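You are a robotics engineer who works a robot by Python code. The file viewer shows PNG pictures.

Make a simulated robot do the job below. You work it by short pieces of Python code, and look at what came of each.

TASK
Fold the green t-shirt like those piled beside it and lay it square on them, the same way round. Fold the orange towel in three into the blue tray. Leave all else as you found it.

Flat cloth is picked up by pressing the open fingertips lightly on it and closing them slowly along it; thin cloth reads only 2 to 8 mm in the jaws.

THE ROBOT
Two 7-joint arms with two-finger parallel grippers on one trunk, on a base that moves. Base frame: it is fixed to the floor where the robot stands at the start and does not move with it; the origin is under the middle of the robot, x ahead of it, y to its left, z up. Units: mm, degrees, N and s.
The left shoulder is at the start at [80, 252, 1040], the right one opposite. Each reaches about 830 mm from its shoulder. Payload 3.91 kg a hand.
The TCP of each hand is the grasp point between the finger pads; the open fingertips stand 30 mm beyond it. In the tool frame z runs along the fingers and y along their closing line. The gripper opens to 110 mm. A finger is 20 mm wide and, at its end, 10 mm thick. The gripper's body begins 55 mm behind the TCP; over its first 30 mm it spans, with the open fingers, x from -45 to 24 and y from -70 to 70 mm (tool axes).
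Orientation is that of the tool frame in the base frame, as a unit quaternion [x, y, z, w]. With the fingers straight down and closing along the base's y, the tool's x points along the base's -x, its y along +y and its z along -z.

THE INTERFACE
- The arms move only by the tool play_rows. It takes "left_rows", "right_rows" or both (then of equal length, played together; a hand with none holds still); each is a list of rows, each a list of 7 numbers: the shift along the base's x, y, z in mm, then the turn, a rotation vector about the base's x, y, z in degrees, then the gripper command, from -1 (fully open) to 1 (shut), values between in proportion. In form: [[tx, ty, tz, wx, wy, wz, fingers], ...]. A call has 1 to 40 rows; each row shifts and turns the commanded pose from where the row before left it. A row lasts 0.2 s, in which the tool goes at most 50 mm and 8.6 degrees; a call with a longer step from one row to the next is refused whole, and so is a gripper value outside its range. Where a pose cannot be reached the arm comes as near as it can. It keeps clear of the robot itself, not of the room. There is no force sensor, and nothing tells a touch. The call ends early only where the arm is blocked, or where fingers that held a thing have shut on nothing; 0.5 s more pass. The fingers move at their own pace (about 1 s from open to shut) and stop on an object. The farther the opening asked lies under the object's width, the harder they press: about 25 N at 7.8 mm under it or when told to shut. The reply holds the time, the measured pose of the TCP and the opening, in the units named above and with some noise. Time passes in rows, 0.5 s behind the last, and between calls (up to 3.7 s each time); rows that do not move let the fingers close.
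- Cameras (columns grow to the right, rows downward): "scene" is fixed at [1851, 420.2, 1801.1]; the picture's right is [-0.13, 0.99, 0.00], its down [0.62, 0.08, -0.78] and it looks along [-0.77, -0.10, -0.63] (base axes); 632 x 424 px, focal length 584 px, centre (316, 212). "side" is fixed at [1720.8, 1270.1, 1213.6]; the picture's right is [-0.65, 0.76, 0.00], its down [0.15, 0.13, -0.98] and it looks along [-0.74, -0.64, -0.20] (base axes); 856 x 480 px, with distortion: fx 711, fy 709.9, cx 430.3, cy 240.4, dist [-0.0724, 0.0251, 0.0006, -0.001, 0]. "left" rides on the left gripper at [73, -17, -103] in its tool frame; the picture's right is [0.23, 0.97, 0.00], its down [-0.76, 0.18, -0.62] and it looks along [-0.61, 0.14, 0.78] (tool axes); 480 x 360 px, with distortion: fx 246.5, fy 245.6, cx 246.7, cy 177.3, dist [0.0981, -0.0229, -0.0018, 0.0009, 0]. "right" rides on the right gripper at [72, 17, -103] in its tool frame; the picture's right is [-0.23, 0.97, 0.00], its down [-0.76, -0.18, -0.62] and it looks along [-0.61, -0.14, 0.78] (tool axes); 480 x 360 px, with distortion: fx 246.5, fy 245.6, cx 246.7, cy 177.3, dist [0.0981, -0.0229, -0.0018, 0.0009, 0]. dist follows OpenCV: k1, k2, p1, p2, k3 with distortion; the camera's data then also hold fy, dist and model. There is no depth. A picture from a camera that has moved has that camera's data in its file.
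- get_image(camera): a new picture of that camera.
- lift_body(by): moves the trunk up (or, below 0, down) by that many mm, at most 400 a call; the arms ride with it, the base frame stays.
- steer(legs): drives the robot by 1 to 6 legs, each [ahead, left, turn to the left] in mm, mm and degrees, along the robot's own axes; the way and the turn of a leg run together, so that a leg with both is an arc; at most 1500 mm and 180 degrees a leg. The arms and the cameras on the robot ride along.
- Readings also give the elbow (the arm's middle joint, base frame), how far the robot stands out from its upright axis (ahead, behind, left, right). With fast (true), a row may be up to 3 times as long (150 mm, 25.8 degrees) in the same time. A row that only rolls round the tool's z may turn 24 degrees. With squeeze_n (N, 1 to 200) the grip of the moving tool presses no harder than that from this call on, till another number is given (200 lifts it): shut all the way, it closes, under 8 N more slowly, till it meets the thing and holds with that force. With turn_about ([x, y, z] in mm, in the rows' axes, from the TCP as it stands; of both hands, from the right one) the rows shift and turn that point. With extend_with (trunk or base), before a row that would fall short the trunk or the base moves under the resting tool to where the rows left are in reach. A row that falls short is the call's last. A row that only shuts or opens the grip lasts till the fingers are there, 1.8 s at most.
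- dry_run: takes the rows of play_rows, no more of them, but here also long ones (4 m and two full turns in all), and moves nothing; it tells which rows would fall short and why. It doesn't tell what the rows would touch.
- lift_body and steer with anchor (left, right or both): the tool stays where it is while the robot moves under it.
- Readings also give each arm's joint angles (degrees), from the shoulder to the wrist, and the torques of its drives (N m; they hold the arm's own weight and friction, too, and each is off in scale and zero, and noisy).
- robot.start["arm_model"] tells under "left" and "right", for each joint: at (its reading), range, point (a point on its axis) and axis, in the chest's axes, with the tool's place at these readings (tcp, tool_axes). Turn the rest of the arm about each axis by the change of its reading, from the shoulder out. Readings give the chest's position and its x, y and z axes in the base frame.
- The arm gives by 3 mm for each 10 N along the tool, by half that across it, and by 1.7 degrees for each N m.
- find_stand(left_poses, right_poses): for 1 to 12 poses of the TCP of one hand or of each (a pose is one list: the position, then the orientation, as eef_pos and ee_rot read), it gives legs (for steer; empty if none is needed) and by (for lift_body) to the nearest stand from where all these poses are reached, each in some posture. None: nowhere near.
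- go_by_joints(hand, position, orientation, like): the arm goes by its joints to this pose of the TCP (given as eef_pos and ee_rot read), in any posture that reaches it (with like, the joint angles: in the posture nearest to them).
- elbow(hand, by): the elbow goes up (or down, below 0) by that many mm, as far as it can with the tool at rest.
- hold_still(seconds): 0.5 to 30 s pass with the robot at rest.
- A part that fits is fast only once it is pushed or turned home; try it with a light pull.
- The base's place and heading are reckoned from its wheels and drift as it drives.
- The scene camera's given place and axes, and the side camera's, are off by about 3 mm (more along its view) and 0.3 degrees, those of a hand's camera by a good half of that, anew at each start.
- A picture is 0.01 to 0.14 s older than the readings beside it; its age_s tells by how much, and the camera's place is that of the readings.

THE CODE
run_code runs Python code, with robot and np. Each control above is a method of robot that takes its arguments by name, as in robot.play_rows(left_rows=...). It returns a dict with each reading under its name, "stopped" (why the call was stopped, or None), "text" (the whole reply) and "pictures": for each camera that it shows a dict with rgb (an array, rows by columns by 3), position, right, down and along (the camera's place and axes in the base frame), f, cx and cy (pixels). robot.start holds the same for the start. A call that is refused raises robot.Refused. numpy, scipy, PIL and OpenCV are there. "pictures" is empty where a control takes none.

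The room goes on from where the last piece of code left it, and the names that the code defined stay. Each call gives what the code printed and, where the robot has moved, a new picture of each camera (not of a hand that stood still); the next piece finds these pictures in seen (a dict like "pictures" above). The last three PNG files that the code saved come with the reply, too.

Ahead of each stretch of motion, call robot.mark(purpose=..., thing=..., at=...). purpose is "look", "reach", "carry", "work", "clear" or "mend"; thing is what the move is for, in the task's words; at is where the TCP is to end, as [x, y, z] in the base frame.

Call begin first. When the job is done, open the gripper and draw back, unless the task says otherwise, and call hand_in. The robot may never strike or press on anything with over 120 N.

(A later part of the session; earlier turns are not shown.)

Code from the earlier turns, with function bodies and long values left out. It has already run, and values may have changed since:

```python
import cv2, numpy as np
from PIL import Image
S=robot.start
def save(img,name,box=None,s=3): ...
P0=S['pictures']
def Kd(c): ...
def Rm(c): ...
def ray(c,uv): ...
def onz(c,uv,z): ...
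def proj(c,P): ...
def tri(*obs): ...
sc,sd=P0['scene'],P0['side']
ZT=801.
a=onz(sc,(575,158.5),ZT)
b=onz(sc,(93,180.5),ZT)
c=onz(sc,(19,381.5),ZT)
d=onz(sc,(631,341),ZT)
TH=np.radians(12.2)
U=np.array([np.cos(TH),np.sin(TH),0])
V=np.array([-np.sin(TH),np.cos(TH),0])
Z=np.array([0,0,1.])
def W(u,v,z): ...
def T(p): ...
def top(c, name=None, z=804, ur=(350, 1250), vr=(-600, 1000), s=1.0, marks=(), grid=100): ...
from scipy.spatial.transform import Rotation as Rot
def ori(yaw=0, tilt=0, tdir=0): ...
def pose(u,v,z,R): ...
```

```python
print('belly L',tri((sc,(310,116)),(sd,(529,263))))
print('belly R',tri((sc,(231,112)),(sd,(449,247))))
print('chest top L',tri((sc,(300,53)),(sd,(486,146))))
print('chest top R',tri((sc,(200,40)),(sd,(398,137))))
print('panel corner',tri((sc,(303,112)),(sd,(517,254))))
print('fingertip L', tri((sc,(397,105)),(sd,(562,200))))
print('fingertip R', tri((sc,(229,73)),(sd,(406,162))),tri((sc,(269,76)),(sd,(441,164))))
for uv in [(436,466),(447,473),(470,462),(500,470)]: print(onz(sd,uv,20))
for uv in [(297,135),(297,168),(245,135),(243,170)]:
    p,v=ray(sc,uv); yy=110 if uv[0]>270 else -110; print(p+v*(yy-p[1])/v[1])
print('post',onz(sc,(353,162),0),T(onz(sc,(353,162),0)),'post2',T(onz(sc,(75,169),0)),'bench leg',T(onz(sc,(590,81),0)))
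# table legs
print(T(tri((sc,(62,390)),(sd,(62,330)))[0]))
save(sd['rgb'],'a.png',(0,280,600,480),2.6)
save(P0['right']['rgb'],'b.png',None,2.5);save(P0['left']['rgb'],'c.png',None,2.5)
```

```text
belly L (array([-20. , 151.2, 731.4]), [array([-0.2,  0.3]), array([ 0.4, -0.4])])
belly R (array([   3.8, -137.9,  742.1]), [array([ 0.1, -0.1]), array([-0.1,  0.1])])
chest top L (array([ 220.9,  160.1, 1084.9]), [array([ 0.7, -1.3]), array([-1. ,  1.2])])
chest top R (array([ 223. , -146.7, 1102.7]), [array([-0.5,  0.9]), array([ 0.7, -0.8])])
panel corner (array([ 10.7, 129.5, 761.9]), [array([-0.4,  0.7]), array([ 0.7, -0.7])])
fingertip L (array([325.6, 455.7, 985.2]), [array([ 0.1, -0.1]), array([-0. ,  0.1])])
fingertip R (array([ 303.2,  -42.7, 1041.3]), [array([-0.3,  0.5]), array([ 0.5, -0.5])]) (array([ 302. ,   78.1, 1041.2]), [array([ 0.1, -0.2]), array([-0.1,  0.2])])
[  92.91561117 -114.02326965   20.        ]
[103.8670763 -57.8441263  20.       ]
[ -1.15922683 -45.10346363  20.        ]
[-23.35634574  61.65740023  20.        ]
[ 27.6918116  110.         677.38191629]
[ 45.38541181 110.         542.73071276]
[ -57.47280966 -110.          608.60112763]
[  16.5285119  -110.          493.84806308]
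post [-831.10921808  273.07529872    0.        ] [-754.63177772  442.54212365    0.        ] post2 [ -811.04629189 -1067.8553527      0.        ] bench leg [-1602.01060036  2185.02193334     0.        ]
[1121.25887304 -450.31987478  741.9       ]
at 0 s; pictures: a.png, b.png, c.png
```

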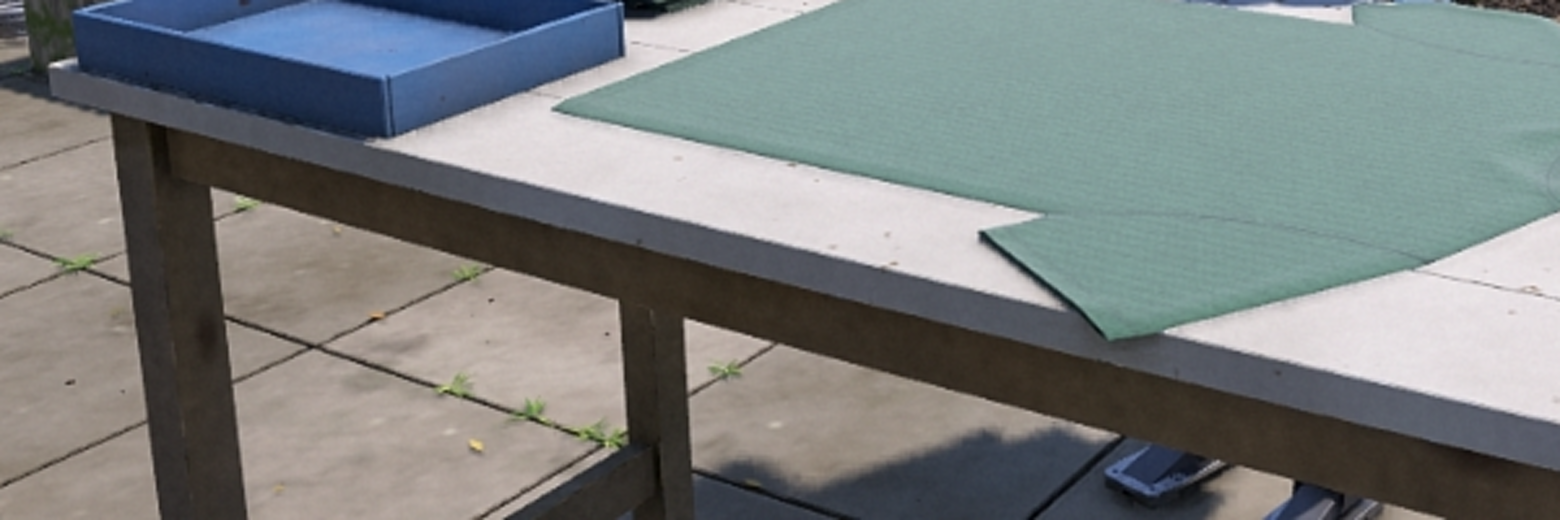

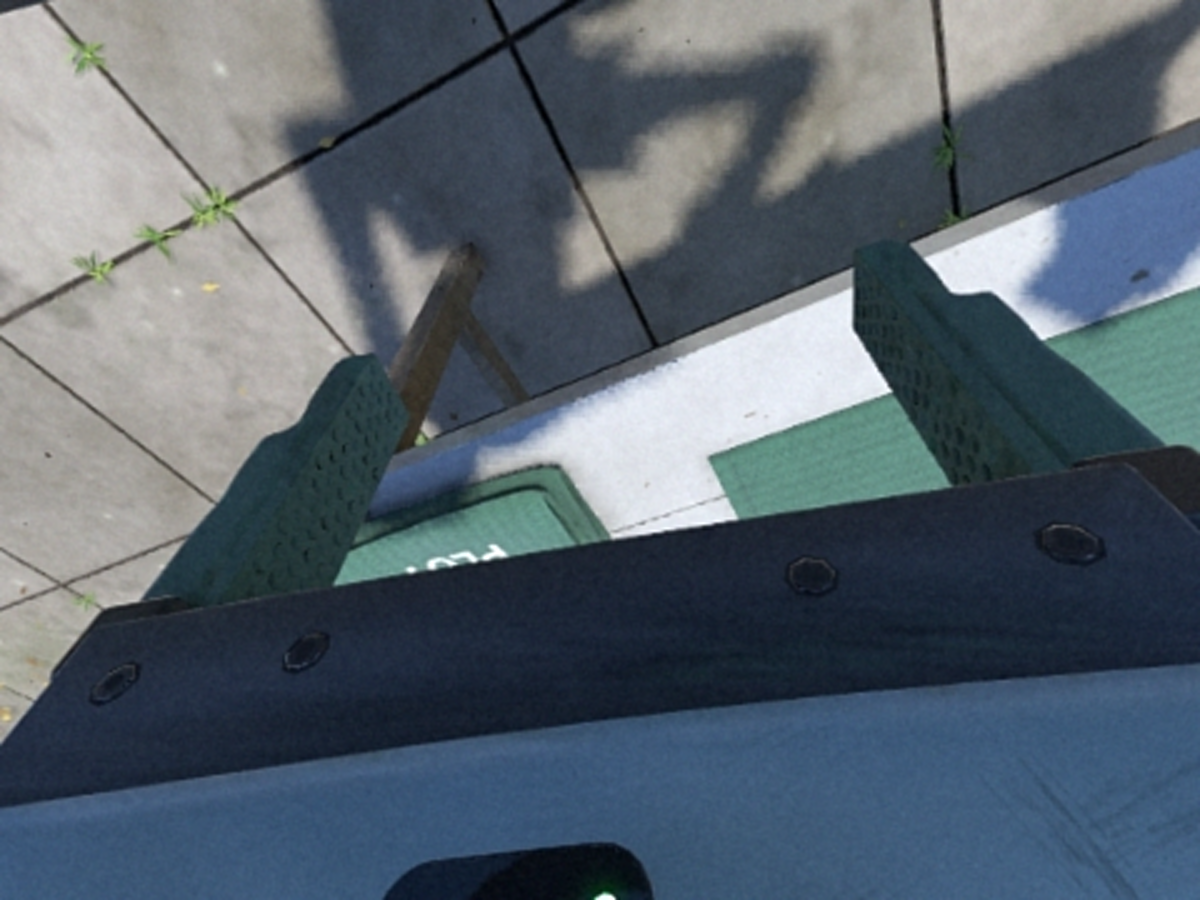

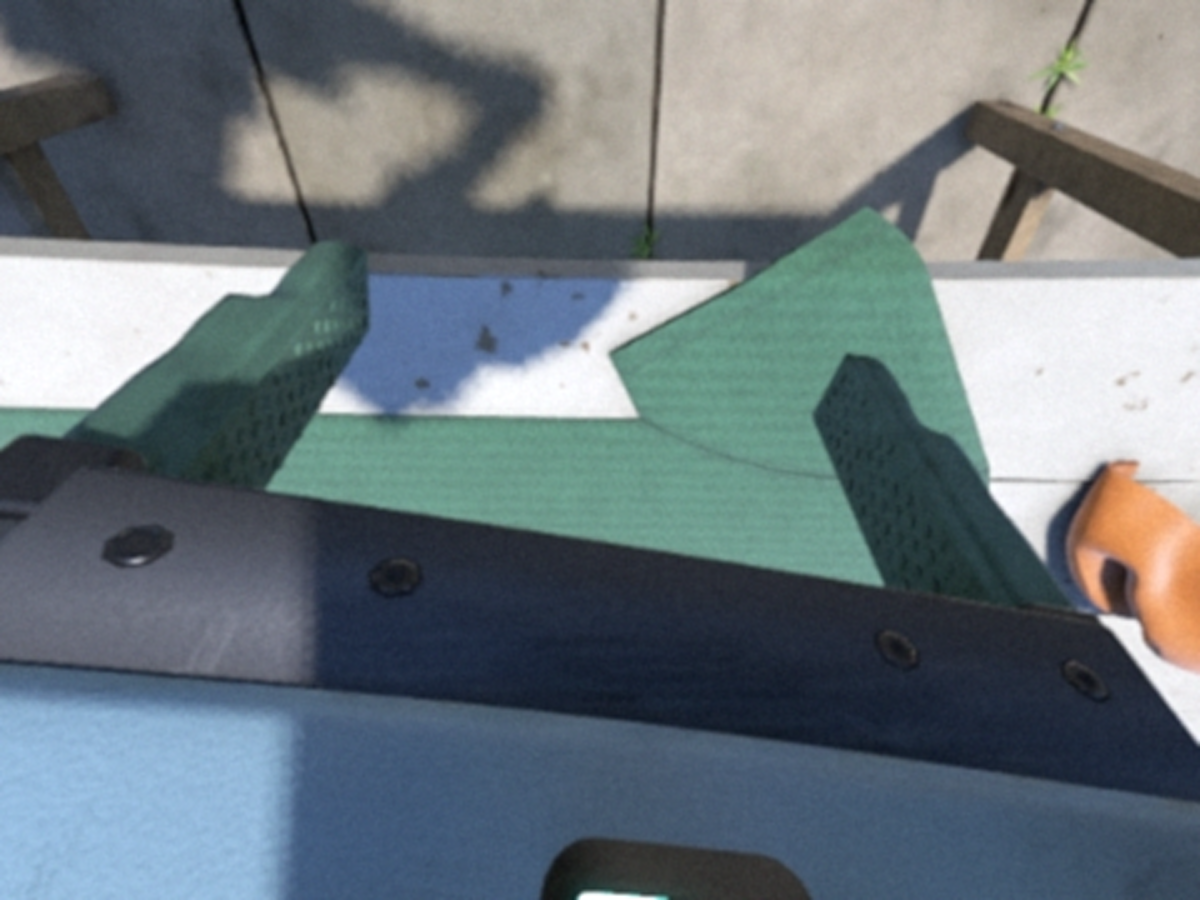

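```python
AM=S['arm_model']
def fk(hand,q,full=False):
    m=AM[hand]; R=np.eye(3); t=np.zeros(3); pts=[];axs=[]
    for i in range(7):
        a=np.array(m['axis'][i]);a=a/np.linalg.norm(a);p=np.array(m['point'][i])
        pts.append(R@p+t);axs.append(R@a)
        Ri=Rot.from_rotvec(a*np.radians(q[i]-m['at'][i])).as_matrix()
        t=R@(p-Ri@p)+t;R=R@Ri
    P=R@np.array(m['tcp'])+t; Rt=R@np.array(m['tool_axes']).T
    return (P,Rt,np.array(pts),np.array(axs)) if full else (P,Rt)
CA=np.array(S['chest axes']).T; CP=np.array(S['chest position'])
for h in ('left','right'):
    P,Rt=fk(h,S[h+'_joint angles']); print(CP+CA@P,Rot.from_matrix(CA@Rt).as_quat().round(3))
    for j4 in (2,10,20,30,60,100,144):
        q=list(S[h+'_joint angles']);q[3]=j4
        P,Rt,pts,ax=fk(h,q,True); print(j4,np.linalg.norm(pts[5]-pts[1]).round(),end='; ')
    print(np.linalg.norm(P-pts[5]))
for x in (600,630,660,690):
    r=robot.dry_run(left_rows=[[x-312,252-390,831-1008,0,0,0,-1]]); print(x,r['text'])
for x in (700,740,780):
    r=robot.dry_run(left_rows=[[x-312,252-390,831-1008,0,-35,0,-1]]); print(x,r['text'])
print(r.keys())
```

```text
[ 312.3696198   390.24652121 1008.04560451] [-0.003  1.    -0.002 -0.002]
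2 641.0; 10 643.0; 20 641.0; 30 634.0; 60 584.0; 100 458.0; 144 256.0; 190.02065677018956
[ 297.609524     18.24273981 1070.83802768] [ 0.003  1.     0.004 -0.001]
2 641.0; 10 643.0; 20 641.0; 30 634.0; 60 584.0; 100 458.0; 144 256.0; 189.9909471527525
600 every row is in reach
630 every row is in reach
660 left hand would fall short: row 1 (row 1: joint 2 at its end (1 is at the shoulder); short by 19.0 mm and 0.0 degrees; another posture of the arm reaches the last pose; with extend_with the robot looks for a place from which the rows are in reach)
690 left hand would fall short: row 1 (row 1: joint 2 at its end (1 is at the shoulder); short by 49.0 mm and 0.0 degrees; another posture of the arm reaches the last pose; with extend_with the robot looks for a place from which the rows are in reach)
700 every row is in reach
740 every row is in reach
780 left hand would fall short: row 1 (row 1: joint 2 at its end (1 is at the shoulder); short by 38.0 mm and 3.0 degrees; another posture of the arm reaches the last pose; with extend_with the robot looks for a place from which the rows are in reach)
dict_keys(['stopped', 'text', 'left hand would fall short', 'pictures'])
at 0 s; pictures: scene, side
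```

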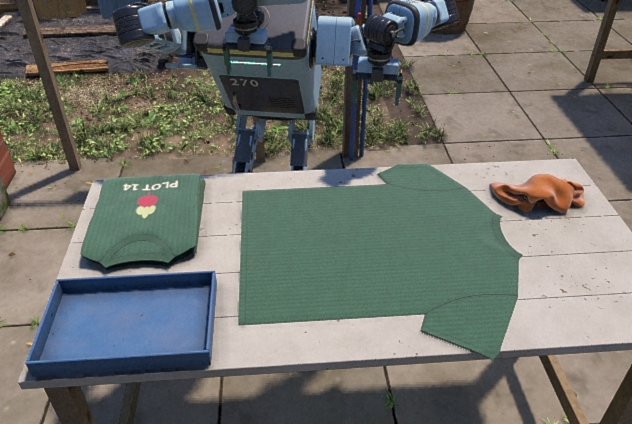

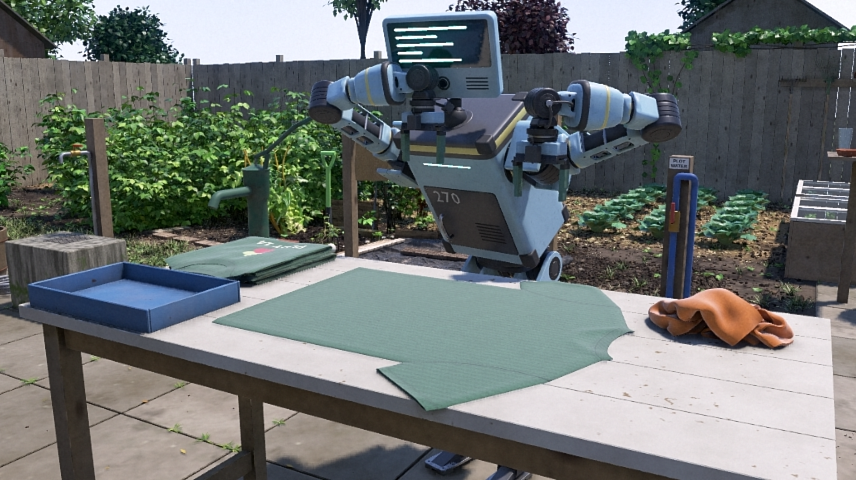

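```python
from scipy.optimize import least_squares
def chest_at(ub,vb,hd=0):
    Rz=Rot.from_rotvec(Z*(TH+np.radians(hd))).as_matrix()
    return W(ub,vb,0)+Rz@np.array([62.6,2.7,1051.5]), Rz@CA
def ik(hand,p,R,chest,q0=None,elz=None,tries=1):
    cp,ca=chest; pc=ca.T@(np.array(p)-cp); Rc=ca.T@R.as_matrix()
    rg=np.array(AM[hand]['range']); mid=rg.mean(1); half=(rg[:,1]-rg[:,0])/2
    def f(q):
        P,Rt,pts,ax=fk(hand,q,True)
        e=[(P-pc),Rot.from_matrix(Rt@Rc.T).as_rotvec()*200,((q-mid)/half)**3*1.0]
        if elz is not None: e.append([((cp+ca@pts[3])[2]-elz)*0.02])
        return np.concatenate(e)
    best=[]
    rs=np.random.RandomState(0)
    for k in range(tries):
        s=np.array(q0,float) if (k==0 and q0 is not None) else mid+half*rs.uniform(-.8,.8,7)
        r=least_squares(f,np.clip(s,rg[:,0]+1,rg[:,1]-1),bounds=(rg[:,0],rg[:,1]),max_nfev=60)
        best.append((r.cost,r.x,np.linalg.norm(r.fun[:6])))
    best.sort(key=lambda a:a[0]); c,q,e=best[0]
    return q,e,T(cp+ca@fk(hand,q,True)[2][3])
ch=chest_at(190,300)
for h,seq in (('left',[(490,420,831,0),(660,420,980,-10),(815,420,845,-20)]),('right',[(580,-62,831,0),(660,-62,900,-20),(735,-62,840,-40)])):
  for yaw in (90,-90):
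    q=None
    for (u,v,z,t) in seq:
        q,e,el=ik(h,W(u,v,z),ori(yaw,t),ch,q,elz=1080,tries=6 if q is None else 1)
        print(h,yaw,u,q.round(),round(e,1),el.round())
p,v=ray(P0['left'],(347,83))
for z in (800,790,780,770): print(T(p+v*(z-p[2])/v[2]))
print(T(onz(P0['left'],(244.5,141),804)),T(onz(P0['left'],(256,167),804)),T(onz(P0['right'],(283.5,183),804)))
```

```text
left 90 490 [ 132.   34. -103.  143.  -92.   79.   19.] 0.0 [ 560.  715. 1078.]
left 90 660 [131.  29. -78.  99. -71. 107. -16.] 0.0 [ 570.  692. 1087.]
left 90 815 [ 131.    3. -119.   37.  -53.   97.  -61.] 0.0 [ 602.  547. 1068.]
left -90 490 [ 132.   34. -103.  143.   88.  -79.   19.] 0.0 [ 560.  715. 1078.]
left -90 660 [ 131.   29.  -78.   99.  109. -107.  -16.] 0.0 [ 571.  692. 1086.]
left -90 815 [ 129.    4. -115.   37.  123.  -98.  -60.] 0.0 [ 603.  550. 1063.]
right 90 580 [-18. 103.  44. 129.  91. -78. -41.] 0.0 [ 359. -268. 1084.]
right 90 660 [ -39.  121.   72.   97.  111. -103.  -53.] 0.0 [ 460. -219. 1092.]
right 90 735 [ -49.  147.   59.   52.  122. -112.  -75.] 0.0 [ 562. -109. 1063.]
right -90 580 [-18. 103.  43. 129. -89.  78. -41.] 0.0 [ 359. -268. 1084.]
right -90 660 [-38. 121.  72.  97. -69. 103. -53.] 0.0 [ 460. -219. 1093.]
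right -90 735 [-49. 147.  59.  52. -58. 112. -75.] 0.1 [ 562. -109. 1063.]
[412.17755497 436.72127564 800.        ]
[415.30277883 440.63832846 790.        ]
[418.42800269 444.55538127 780.        ]
[421.55322655 448.47243409 770.        ]
[491.90171384 313.76981876 804.        ] [537.28738572 332.27301896 804.        ] [537.48907025 -78.47620715 804.        ]
at 0 s; pictures: none, as the robot has not moved
```

```python
LAST=S
def info(r):
    global LAST; LAST=r
    b=r['robot x, y, heading']; tb=T([b[0],b[1],0])
    print('stopped:',r['stopped'],'| base u,v,hd',tb[:2].round(1),round(b[2]-np.degrees(TH),1),'| chest',T(r['chest position']).round(0),'t',r['clock'])
    for h in ('left','right'):
        print(' ',h,T(r[h+'_eef_pos']).round(1),'w',r[h+'_gripper_width'],'q',np.round(r[h+'_joint angles']).astype(int).tolist(),'elb',T(r[h+'_elbow']).round().tolist(),'tq',r[h+'_joint torques'])
def leg_to(ub,vb,hd=0):
    b=LAST['robot x, y, heading']; d=W(ub,vb,0)[:2]-np.array(b[:2]); h=np.radians(b[2])
    d=np.array([[np.cos(h),np.sin(h)],[-np.sin(h),np.cos(h)]])@d
    th=TH+np.radians(hd)-h
    if abs(th)>1e-4:
        Vm=np.array([[np.sin(th),-(1-np.cos(th))],[1-np.cos(th),np.sin(th)]])/th; d=np.linalg.solve(Vm,d)
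    return [float(d[0]),float(d[1]),float(np.degrees(th))]
ch=chest_at(178,300)
for yaw in (90,-90):
    q=S['right_joint angles']
    for (u,v,z,t) in [(575,-62,900,0),(575,-62,831,0),(660,-62,900,-20),(735,-62,840,-40)]:
        q,e,el=ik('right',W(u,v,z),ori(yaw,t),ch,q,elz=1080); print(yaw,q.round(),round(e,1),el.round())
lg=leg_to(178,300);print(lg)
robot.mark(purpose='reach',thing='green t-shirt',at=W(490,420,900).tolist())
r=robot.steer(legs=[lg]);info(r)
```

```text
90 [ 112.   64.  -65.  140.  -89.  115. -172.] 122.2 [ 427. -236. 1017.]
90 [ 163.   56. -147.  142. -110.   71. -172.] 100.5 [ 426. -217. 1147.]
90 [ 113.   56.  -67.  116.  -79.  115. -172.] 162.6 [ 463. -211. 1012.]
90 [ 105.   48.  -66.   93.  -75.  115. -172.] 206.8 [ 490. -180.  977.]
-90 [141.  79. -99. 127. -83.  94. -42.] 0.0 [ 348. -270. 1063.]
-90 [ 141.   79. -113.  127.  -91.   83.  -42.] 0.0 [ 350. -270. 1057.]
-90 [ 136.   58. -102.   94.  -71.  105.  -53.] 0.0 [ 457. -215. 1080.]
-90 [ 132.   28. -130.   46.  -52.  111.  -80.] 0.0 [ 561.  -86. 1069.]
[144.3691583165152, 320.54501982623043, 12.2]
stopped: None | base u,v,hd [175.7 305.3] 0.2 | chest [ 242.  305. 1051.] t 4.1
  left [ 487.7  697.2 1008. ] w 110.0 q [58, 112, -1, 132, 122, -93, 38] elb [231.0, 866.0, 1167.0] tq [3.89, 11.8, 5.82, -3.26, -0.32, 0.14, 0.15]
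  right [ 475.4  325.  1070.9] w 110.0 q [145, 7, -67, 112, -60, 103, -67] elb [567.0, 42.0, 1173.0] tq [14.4, 1.8, 6.43, -2.37, -0.08, -0.13, 0.2]
at 4 s; pictures: scene, right, left, side
```

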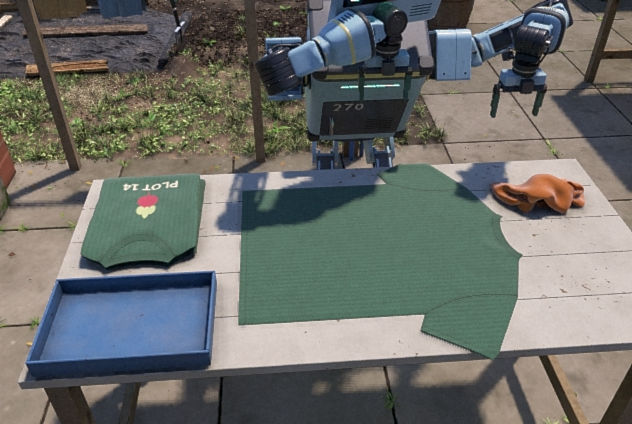

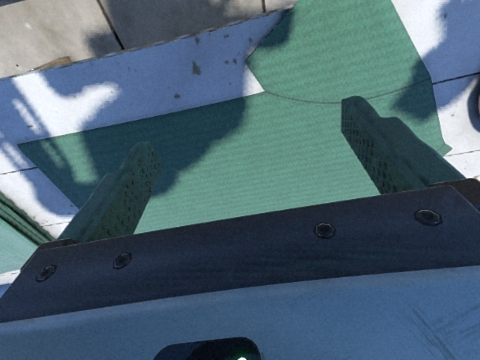

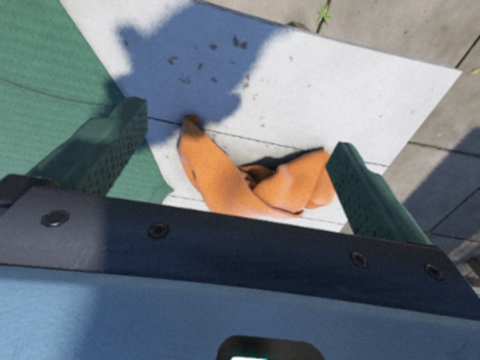

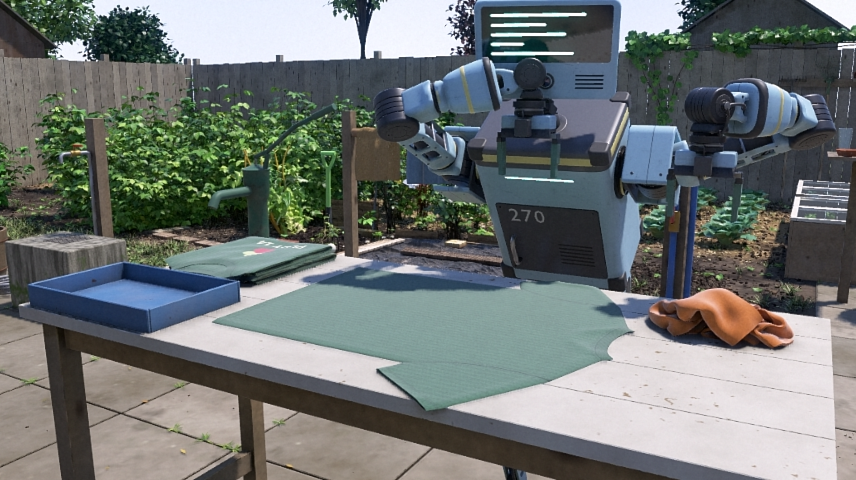

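```python
P1=dict(seen)
print(T(tri((P0['right'],(283.5,183)),(P1['right'],(18,144)))[0]))
print(T(tri((P0['left'],(256,167)),(P1['right'],(264,91)))[0]))
print(T(tri((P0['left'],(244.5,141)),(P1['right'],(246,61)))[0]))
CMD={}; GRIP={'left':-1.,'right':-1.}
def sync(h=None):
    for k in ([h] if h else ['left','right']):
        CMD[k]=(np.array(LAST[k+'_eef_pos'],float),Rot.from_quat(LAST[k+'_ee_rot']))
sync()
def gcmd(w): return float(np.clip(1-2*w/110.,-1,1))
def mkrows(h,wps):
    # wps: list of (tablepos, R, opening or None) one per row
    p,R=CMD[h]; g=GRIP[h]; rows=[]
    for (tp,Rn,w) in wps:
        pn=W(*tp); 
        if w is not None: g=gcmd(w)
        rows.append([float(x) for x in list(pn-p)+list(np.degrees((Rn*R.inv()).as_rotvec()))+[g]])
        p,R=pn,Rn
    return rows,(p,R),g
def ease(n):
    t=np.linspace(0,1,n+1)[1:]
    return 0.5*t+0.5*(3*t*t-2*t**3)
def seg(a,b,n,lin=False):
    # a,b=(pos,R,w)
    out=[];dv=(b[1]*a[1].inv()).as_rotvec()
    for s in (np.linspace(0,1,n+1)[1:] if lin else ease(n)):
        w=None if b[2] is None else (b[2] if a[2] is None else a[2]+(b[2]-a[2])*s)
        out.append((np.array(a[0],float)*(1-s)+np.array(b[0],float)*s,Rot.from_rotvec(dv*s)*a[1],w))
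    return out
def cur(h): return (T(CMD[h][0]),CMD[h][1],(1-GRIP[h])*55)
def nrows(a,b,sp=38,dg=6.6):
    return int(max(1,np.ceil(np.linalg.norm(np.array(a[0])-np.array(b[0]))/sp),np.ceil(np.degrees((b[1]*a[1].inv()).magnitude())/dg)))
def play(L=None,R=None,dry=False,quiet=False,**kw):
    a={};new={}
    for h,w in (('left',L),('right',R)):
        if w is not None:
            rows,c,g=mkrows(h,w);a[h+'_rows']=rows;new[h]=(c,g)
    if dry:
        mx={k:(np.linalg.norm(np.array(v)[:,:3],axis=1).max().round(1),np.linalg.norm(np.array(v)[:,3:6],axis=1).max().round(1),len(v)) for k,v in a.items()}
        r=robot.dry_run(**a);print('dry:',r['text'],mx);return 'every row is in reach' in r['text']
    r=robot.play_rows(**a,**kw)
    if not quiet or r['stopped']: info(r)
    else: globals()['LAST']=r
    for h in new:
        CMD[h],GRIP[h]=new[h]
        e=np.array(r[h+'_eef_pos'])-CMD[h][0]
        print('  err',h,T(e).round(1),np.degrees((Rot.from_quat(r[h+'_ee_rot'])*CMD[h][1].inv()).magnitude()).round(1),'w',r[h+'_gripper_width'])
    if r['stopped']: print(r['text']); sync()
    return r
a=cur('right');b=((572,-62,905),ori(-90),44)
Rw=seg(a,b,nrows(a,b))
if play(R=Rw,dry=True):
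    robot.mark(purpose='reach',thing='green t-shirt',at=W(*b[0]).tolist())
    play(R=Rw)
    robot.mark(purpose='reach',thing='green t-shirt',at=W(495,415,905).tolist())
    r=robot.go_by_joints(hand='left',position=W(495,415,905).tolist(),orientation=ori(-90).as_quat().tolist(),like=[132,34,-95,140,92,-88,19]);info(r);sync('left')
```

```text
[540.76956047 -78.75666617 797.2       ]
[536.57384731 336.71300299 803.6       ]
[490.98950932 318.94482554 803.8       ]
dry: every row is in reach {'right_rows': (np.float64(38.4), np.float64(8.0), 14)}
stopped: None | base u,v,hd [175.8 305.5] 0.2 | chest [ 242.  305. 1051.] t 7.3
  left [ 487.9  697.7 1007.9] w 110.0 q [58, 112, -2, 132, 122, -93, 38] elb [231.0, 866.0, 1167.0] tq [4.11, 11.87, 5.89, -3.47, -0.28, 0.17, 0.13]
  right [572.5 -62.2 904.4] w 44.0 q [130, 80, -87, 128, -83, 97, -42] elb [347.0, -268.0, 1052.0] tq [10.87, -2.6, 7.26, -0.6, 0.11, 0.06, 0.13]
  err right [ 0.5 -0.2 -0.6] 0.2 w 44.0
stopped: None | base u,v,hd [175.8 305.5] 0.2 | chest [ 242.  306. 1051.] t 11.0
  left [495.  415.3 904.9] w 110.0 q [132, 34, -86, 139, 102, -90, 15] elb [545.0, 719.0, 1088.0] tq [12.52, 1.02, 6.16, -1.67, -0.16, 0.14, 0.08]
  right [572.4 -61.3 904.7] w 44.0 q [130, 80, -87, 128, -83, 97, -42] elb [347.0, -268.0, 1052.0] tq [10.24, -2.28, 6.72, -1.23, 0.05, -0.04, 0.21]
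at 11 s; pictures: scene, right, left, side
```

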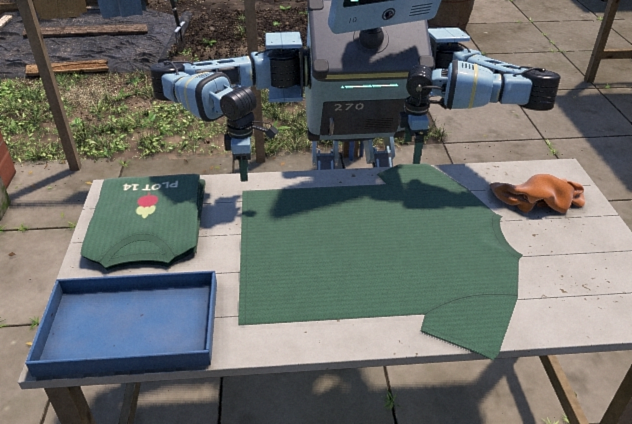

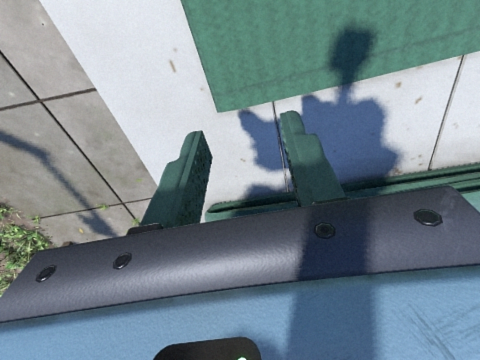

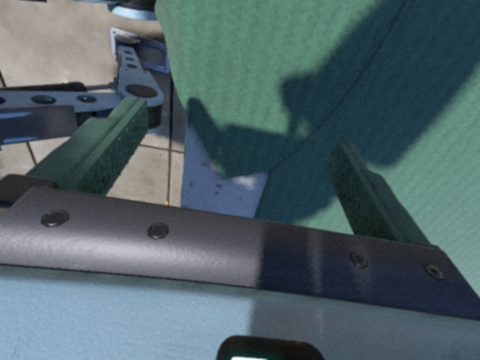

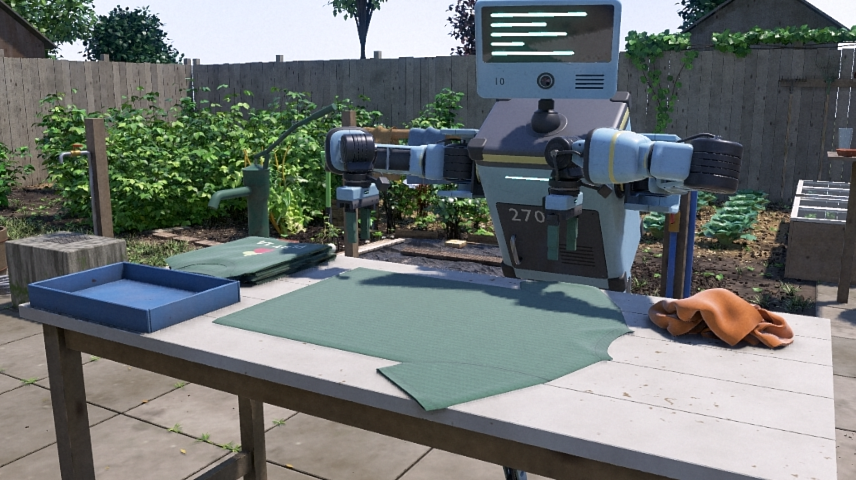

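```python
P2=dict(seen)
x=tri((P1['right'],(18,144)),(P2['right'],(217,112.5)));print(T(x[0]),x[1])
x=tri((P0['right'],(283.5,183)),(P2['right'],(217,112.5)));print(T(x[0]),x[1])
for z in (795,800,805):
    print(z,[T(onz(P2['right'],uv,z))[:2].round(1).tolist() for uv in [(217,112.5),(273,101),(464,56),(430,168),(96,89),(40,0)]])
    print(z,[T(onz(P2['left'],uv,z))[:2].round(1).tolist() for uv in [(222,177),(268,171),(183,150),(181,200)]])
top(P2['right'],'a.png',z=801,ur=(430,780),vr=(-280,70),s=2.5,grid=50)
top(P2['left'],'b.png',z=801,ur=(380,730),vr=(250,600),s=2.5,grid=50)
save(P1['left']['rgb'],'c.png',(150,90,370,240),6)
```

```text
[540.17778911 -73.92243338 797.5       ] [array([2.1, 0.4]), array([-1.4,  2.3])]
[542.31755332 -76.32896805 796.3       ] [array([ 1.3, -1.2]), array([1.7, 3.7])]
795 [[541.6, -73.1], [592.9, -74.1], [737.6, -75.5], [737.6, -183.6], [449.3, -32.4], [449.7, 26.8]]
795 [[491.0, 315.7], [538.5, 335.2], [446.8, 341.5], [449.5, 270.1]]
800 [[542.7, -71.1], [592.8, -72.1], [734.2, -73.4], [734.1, -179.0], [452.6, -31.4], [453.0, 26.5]]
800 [[490.7, 319.7], [537.1, 338.7], [447.6, 344.9], [450.1, 275.1]]
805 [[543.8, -69.1], [592.7, -70.1], [730.7, -71.4], [730.7, -174.4], [455.8, -30.3], [456.2, 26.2]]
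805 [[490.5, 323.7], [535.7, 342.3], [448.3, 348.3], [450.8, 280.2]]
at 11 s; pictures: a.png, b.png, c.png
```

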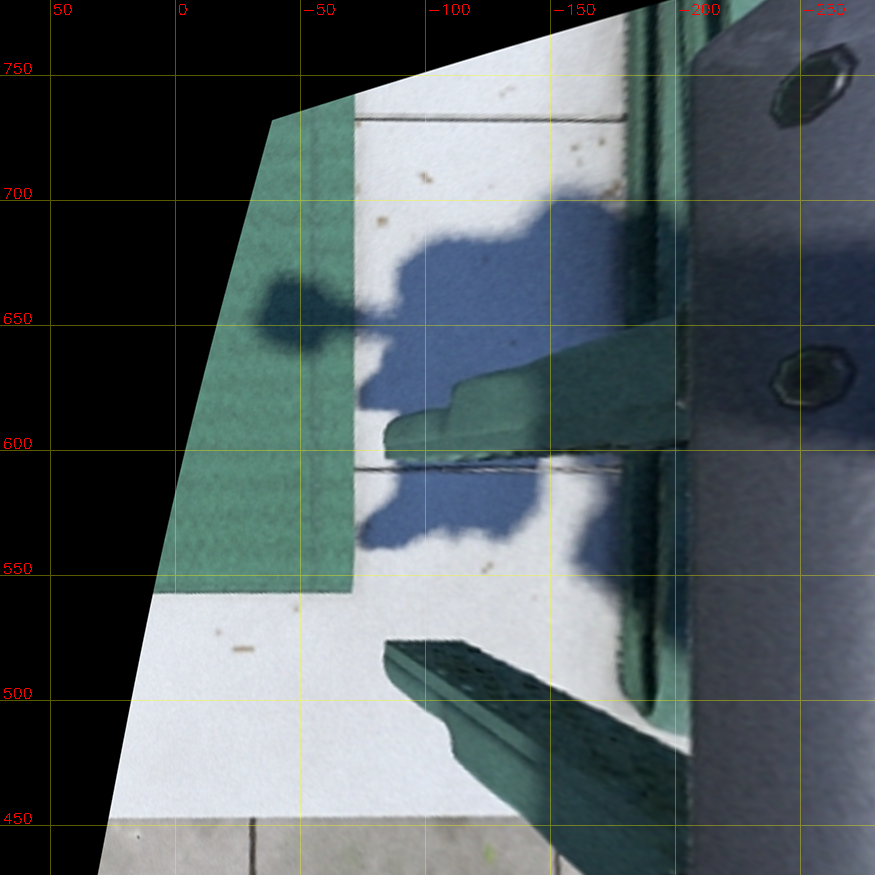

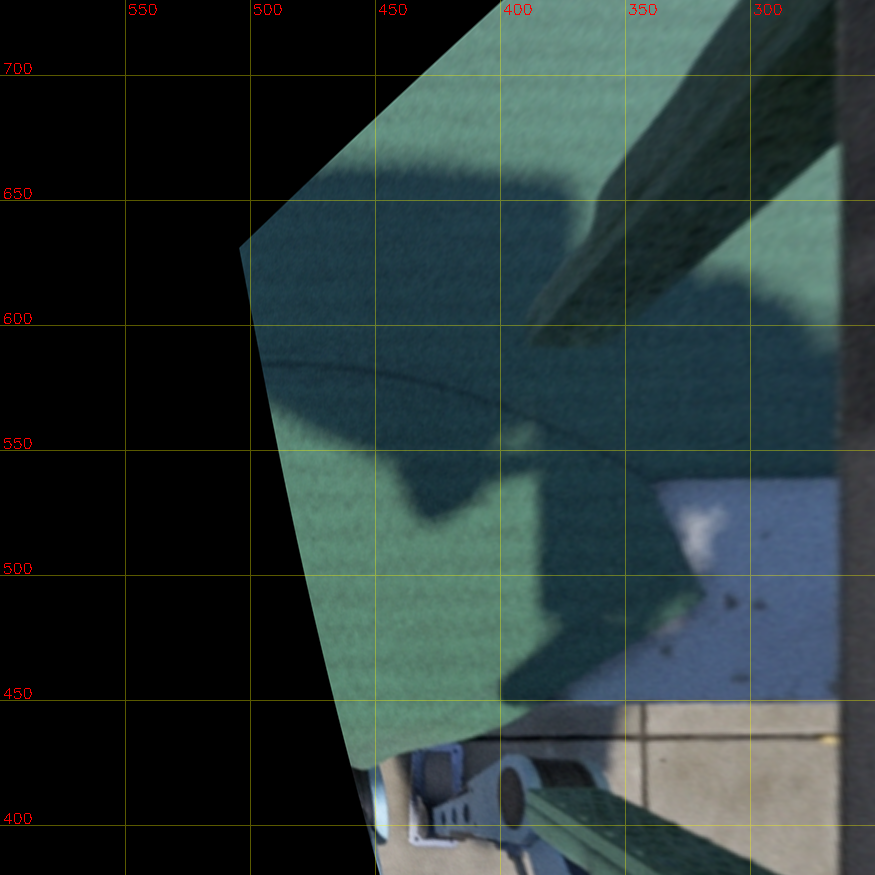

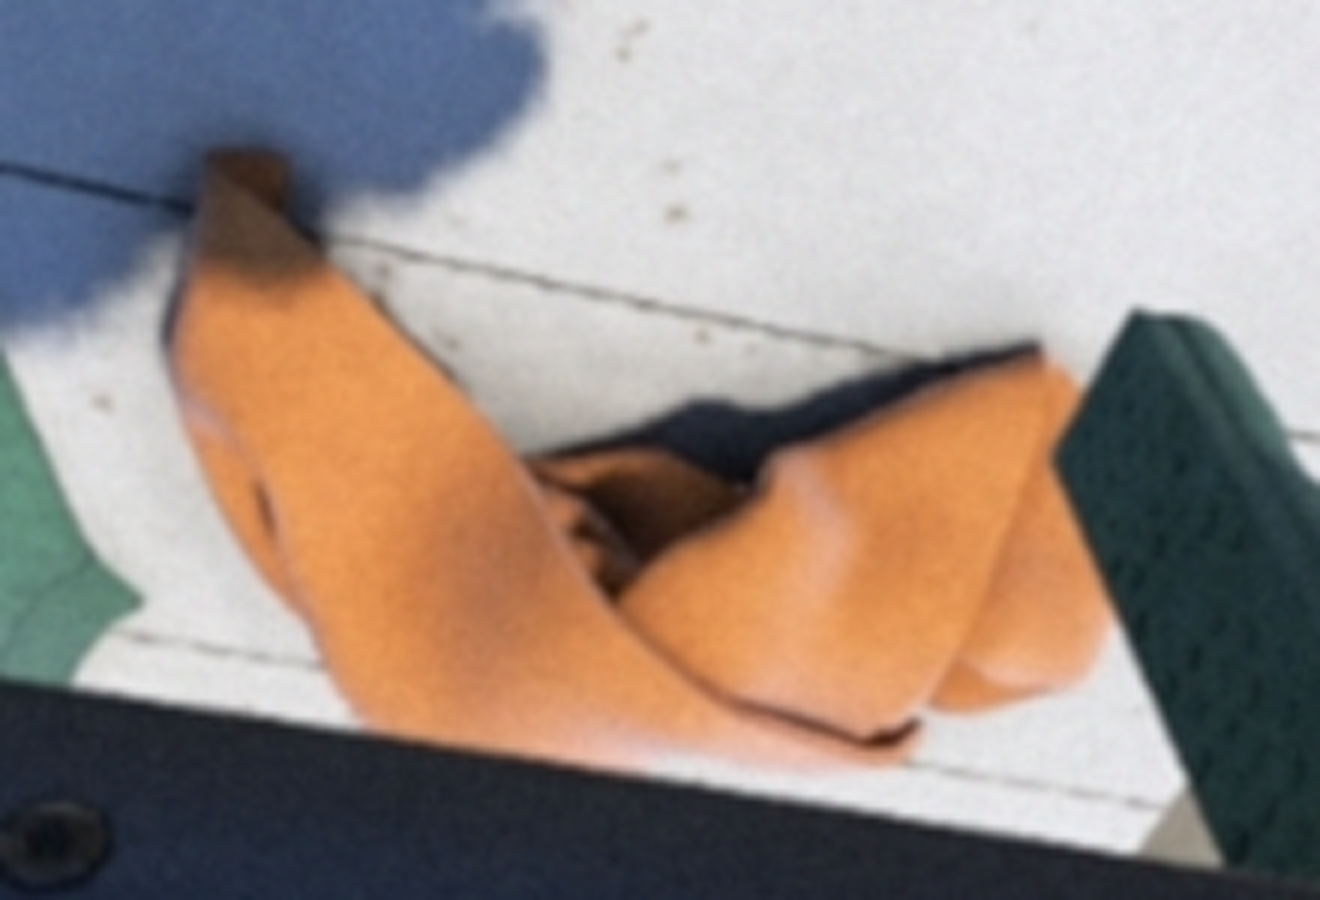

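```python
aL=cur('left');bL=((487,430,850),ori(-90),44);cL=((487,430,832),ori(-90),44)
aR=cur('right');bR=((573,-55,850),ori(-90),42);cR=((573,-55,832),ori(-90),42)
Lw=seg(aL,bL,4)+seg(bL,cL,3,True);Rw=seg(aR,bR,4)+seg(bR,cR,3,True)
if play(Lw,Rw,dry=True):
    robot.mark(purpose='reach',thing='green t-shirt',at=W(*cL[0]).tolist())
    play(Lw,Rw)
```

```text
dry: every row is in reach {'left_rows': (np.float64(17.0), np.float64(0.0), 7), 'right_rows': (np.float64(16.5), np.float64(0.0), 7)}
stopped: None | base u,v,hd [175.8 305.5] 0.2 | chest [ 242.  306. 1051.] t 13.0
  left [487.2 430.4 831.8] w 43.7 q [124, 36, -95, 142, 87, -87, 16] elb [542.0, 733.0, 1042.0] tq [12.7, 0.68, 5.71, 0.3, -0.2, 0.08, 0.14]
  right [573.4 -54.2 832.3] w 40.0 q [121, 80, -91, 129, -92, 88, -41] elb [350.0, -268.0, 1036.0] tq [9.74, 0.1, 6.5, 0.27, 0.07, 0.09, 0.14]
  err left [ 0.2  0.4 -0.2] 0.3 w 43.7
  err right [0.4 0.8 0.3] 0.3 w 40.0
at 13 s; pictures: scene, right, left, side
```

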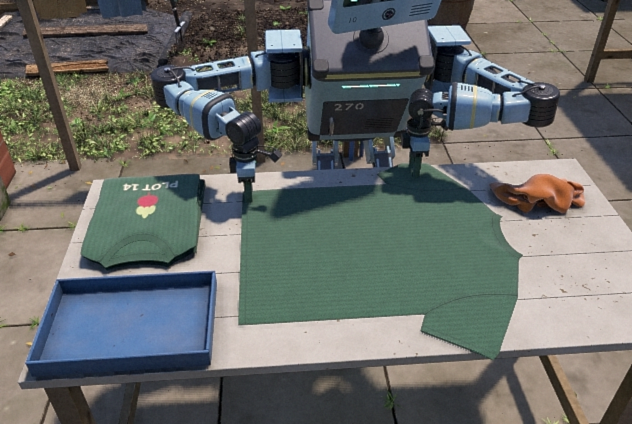

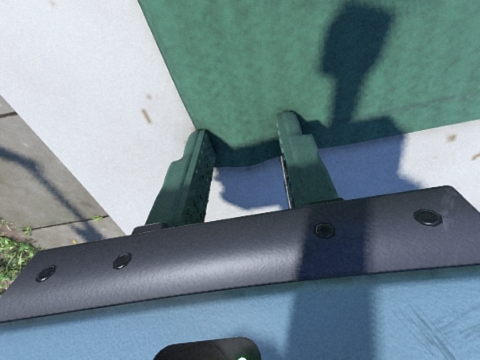

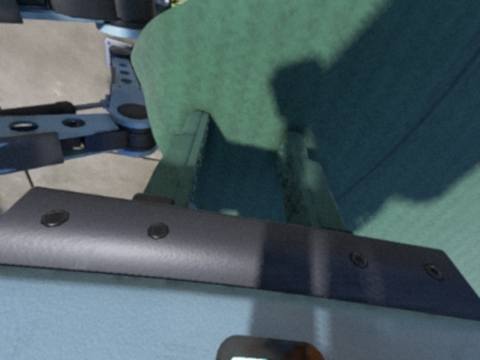

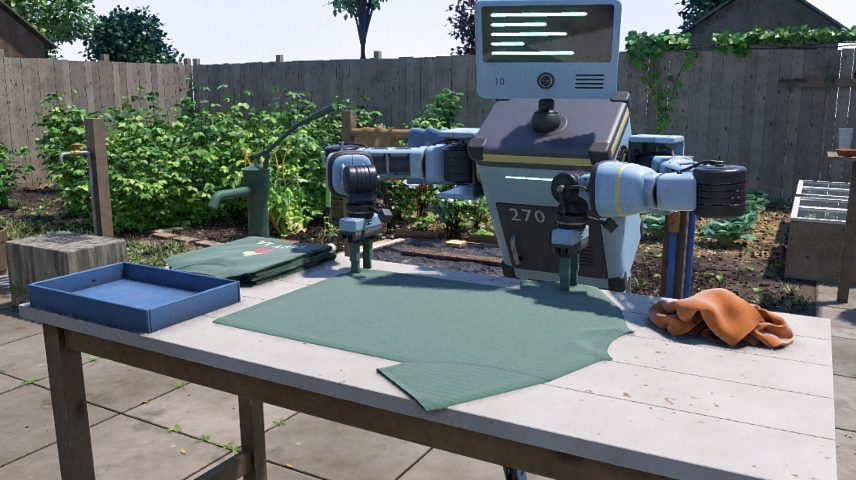

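```python
P3=dict(seen)
save(P3['right']['rgb'],'a.png',(150,70,370,220),6)
save(P3['left']['rgb'],'b.png',(130,70,350,220),6)
for z in (798,801,804):
    print(z,[T(onz(P3['right'],uv,z))[:2].round(1).tolist() for uv in [(283,165),(404,134),(478,119),(160,50),(147,116)]])
print(T(tri((P2['right'],(172.5,66)),(P3['right'],(147,116)))[0]))
```

```text
798 [[592.3, -82.2], [666.6, -76.1], [704.1, -75.8], [541.8, 1.4], [518.7, -28.8]]
801 [[592.2, -80.0], [664.9, -74.0], [701.6, -73.7], [542.8, 1.8], [520.2, -27.8]]
804 [[592.2, -77.8], [663.3, -71.9], [699.1, -71.6], [543.8, 2.2], [521.8, -26.7]]
[521.63030889 -26.73725586 803.7       ]
at 13 s; pictures: a.png, b.png
```

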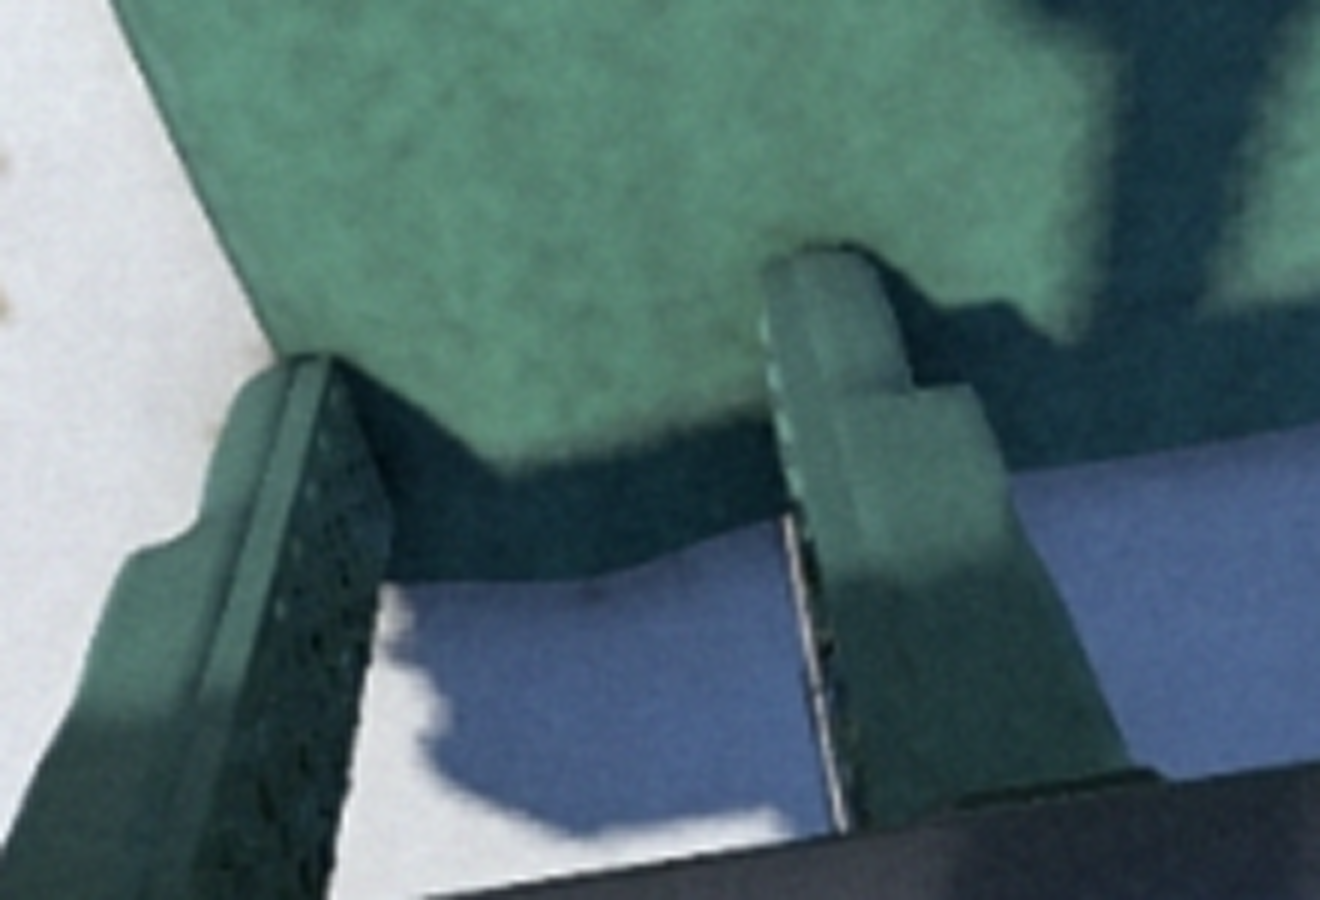

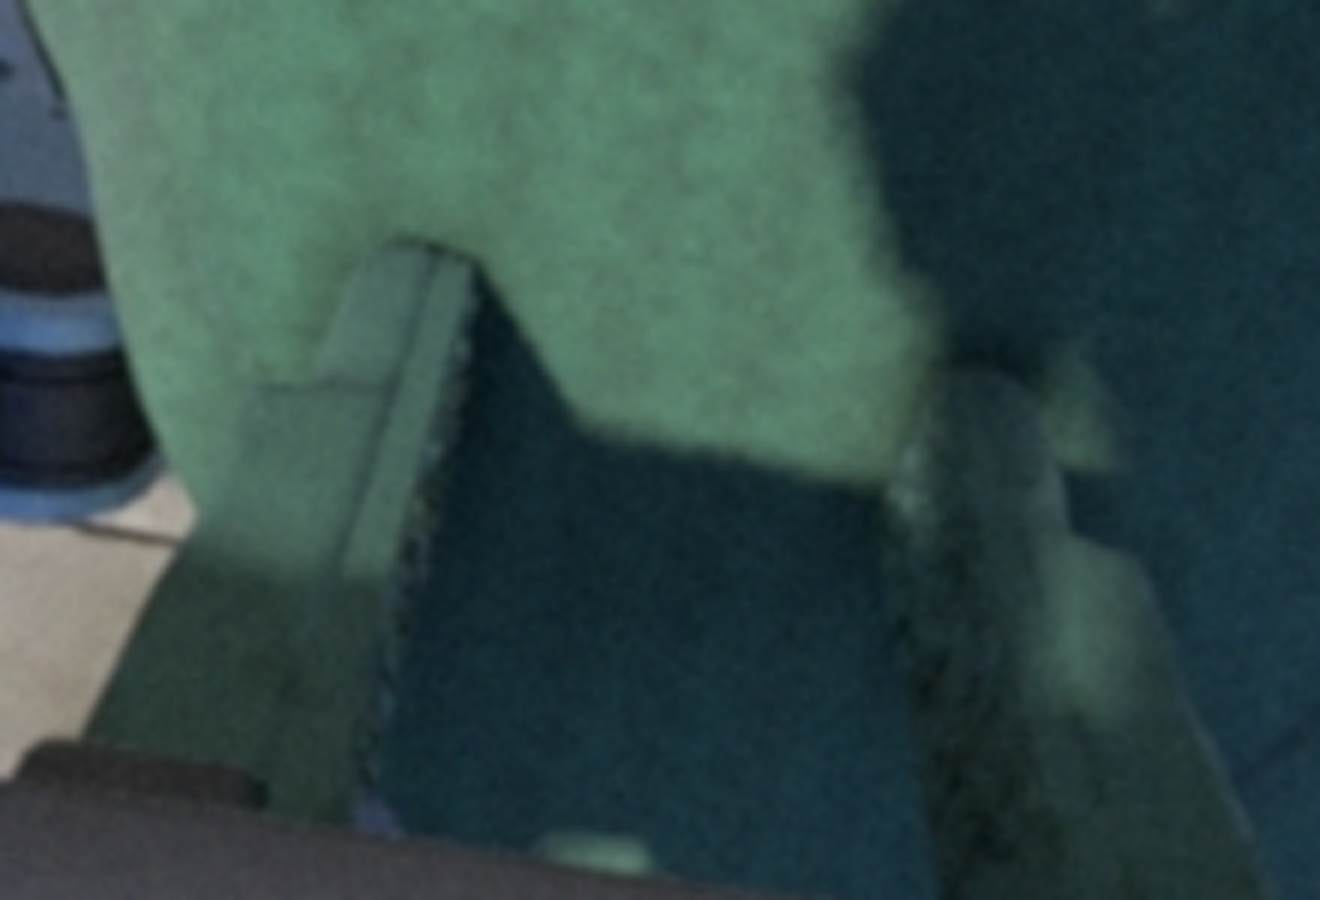

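```python
aL=cur('left');aR=cur('right')
bL=((504,430,831),ori(-90),0);bR=((588,-55,831),ori(-90),0)
Lw=seg(aL,bL,8,True)+[bL]*2;Rw=seg(aR,bR,8,True)+[bR]*2
robot.mark(purpose='work',thing='green t-shirt',at=W(*bL[0]).tolist())
play(Lw,Rw)
```

```text
stopped: None | base u,v,hd [175.8 305.5] 0.2 | chest [ 242.  306. 1051.] t 15.1
  left [504.  429.9 831.3] w 0.0 q [124, 37, -95, 140, 87, -87, 12] elb [540.0, 736.0, 1041.0] tq [13.37, 1.16, 6.19, 0.02, -0.2, 0.06, 0.09]
  right [587.7 -54.5 832.2] w 5.6 q [121, 78, -91, 126, -92, 88, -42] elb [361.0, -265.0, 1035.0] tq [10.05, -0.63, 6.81, 0.16, -0.32, -0.14, 0.24]
  err left [ 0.  -0.1  0.3] 0.2 w 0.0
  err right [-0.3  0.5  1.2] 0.2 w 5.6
at 15 s; pictures: scene, right, left, side
```

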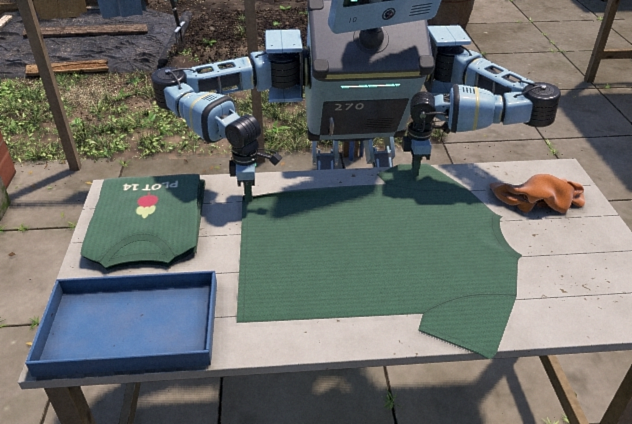

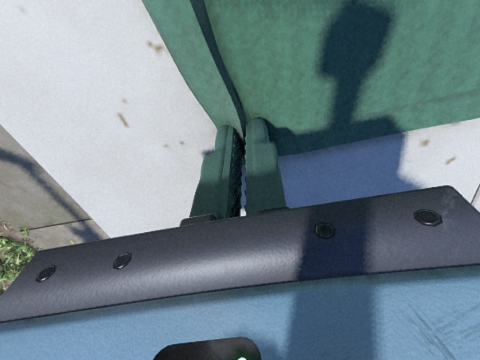

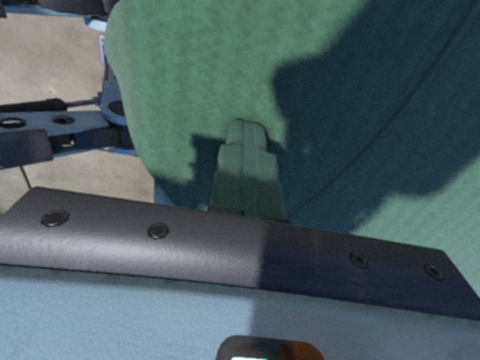

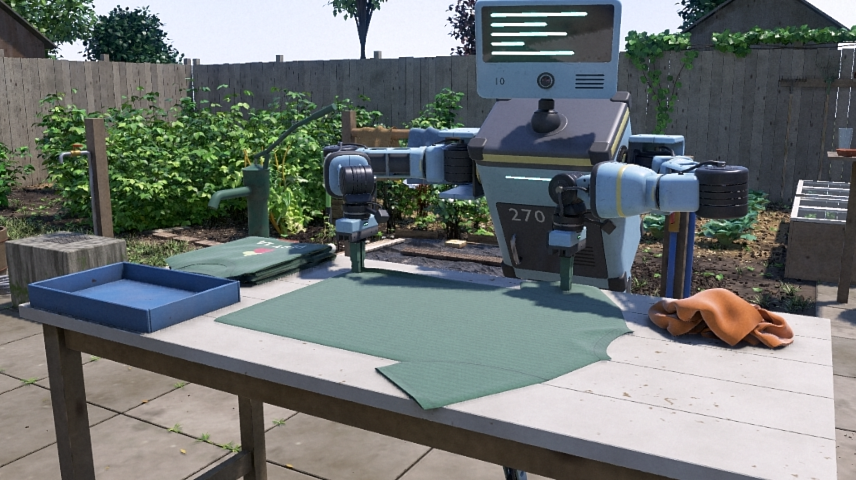

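```python
a=cur('left');b=((497,430,840),ori(-90),20);c=((490,430,840),ori(-90),50);d=((490,430,828.5),ori(-90),50);e=((510,430,828),ori(-90),0)
robot.mark(purpose='mend',thing='green t-shirt',at=W(*e[0]).tolist())
play(L=[((504,430,838),ori(-90),0),b,c,c]+seg(c,d,3,True))
Pa=robot.get_image(camera='left')['pictures']['left'];save(Pa['rgb'],'a.png',None,2)
play(L=seg(d,e,9,True)+[e]*2)
```

```text
stopped: None | base u,v,hd [175.8 305.5] 0.2 | chest [ 242.  306. 1051.] t 16.8
  left [489.5 429.4 829.2] w 50.4 q [124, 36, -95, 142, 86, -87, 15] elb [541.0, 733.0, 1038.0] tq [11.72, 1.2, 5.12, 0.69, -0.33, 0.23, 0.13]
  right [587.7 -54.5 832.2] w 5.6 q [121, 78, -91, 126, -92, 88, -42] elb [361.0, -265.0, 1036.0] tq [10.27, -0.52, 6.16, 0.14, -0.18, -0.12, 0.2]
  err left [-0.5 -0.6  0.7] 0.2 w 50.4
stopped: None | base u,v,hd [175.8 305.5] 0.2 | chest [ 242.  306. 1051.] t 19.6
  left [510.1 429.7 828.8] w 3.4 q [123, 37, -95, 138, 86, -87, 10] elb [539.0, 737.0, 1037.0] tq [12.58, 0.96, 5.68, -0.13, -0.5, 0.06, 0.13]
  right [587.6 -54.5 832.2] w 5.6 q [121, 78, -91, 126, -92, 88, -42] elb [361.0, -266.0, 1035.0] tq [10.08, -0.55, 6.71, -0.08, -0.15, -0.04, 0.14]
  err left [ 0.1 -0.3  0.8] 0.3 w 3.4
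at 20 s; pictures: scene, left, side, a.png
```

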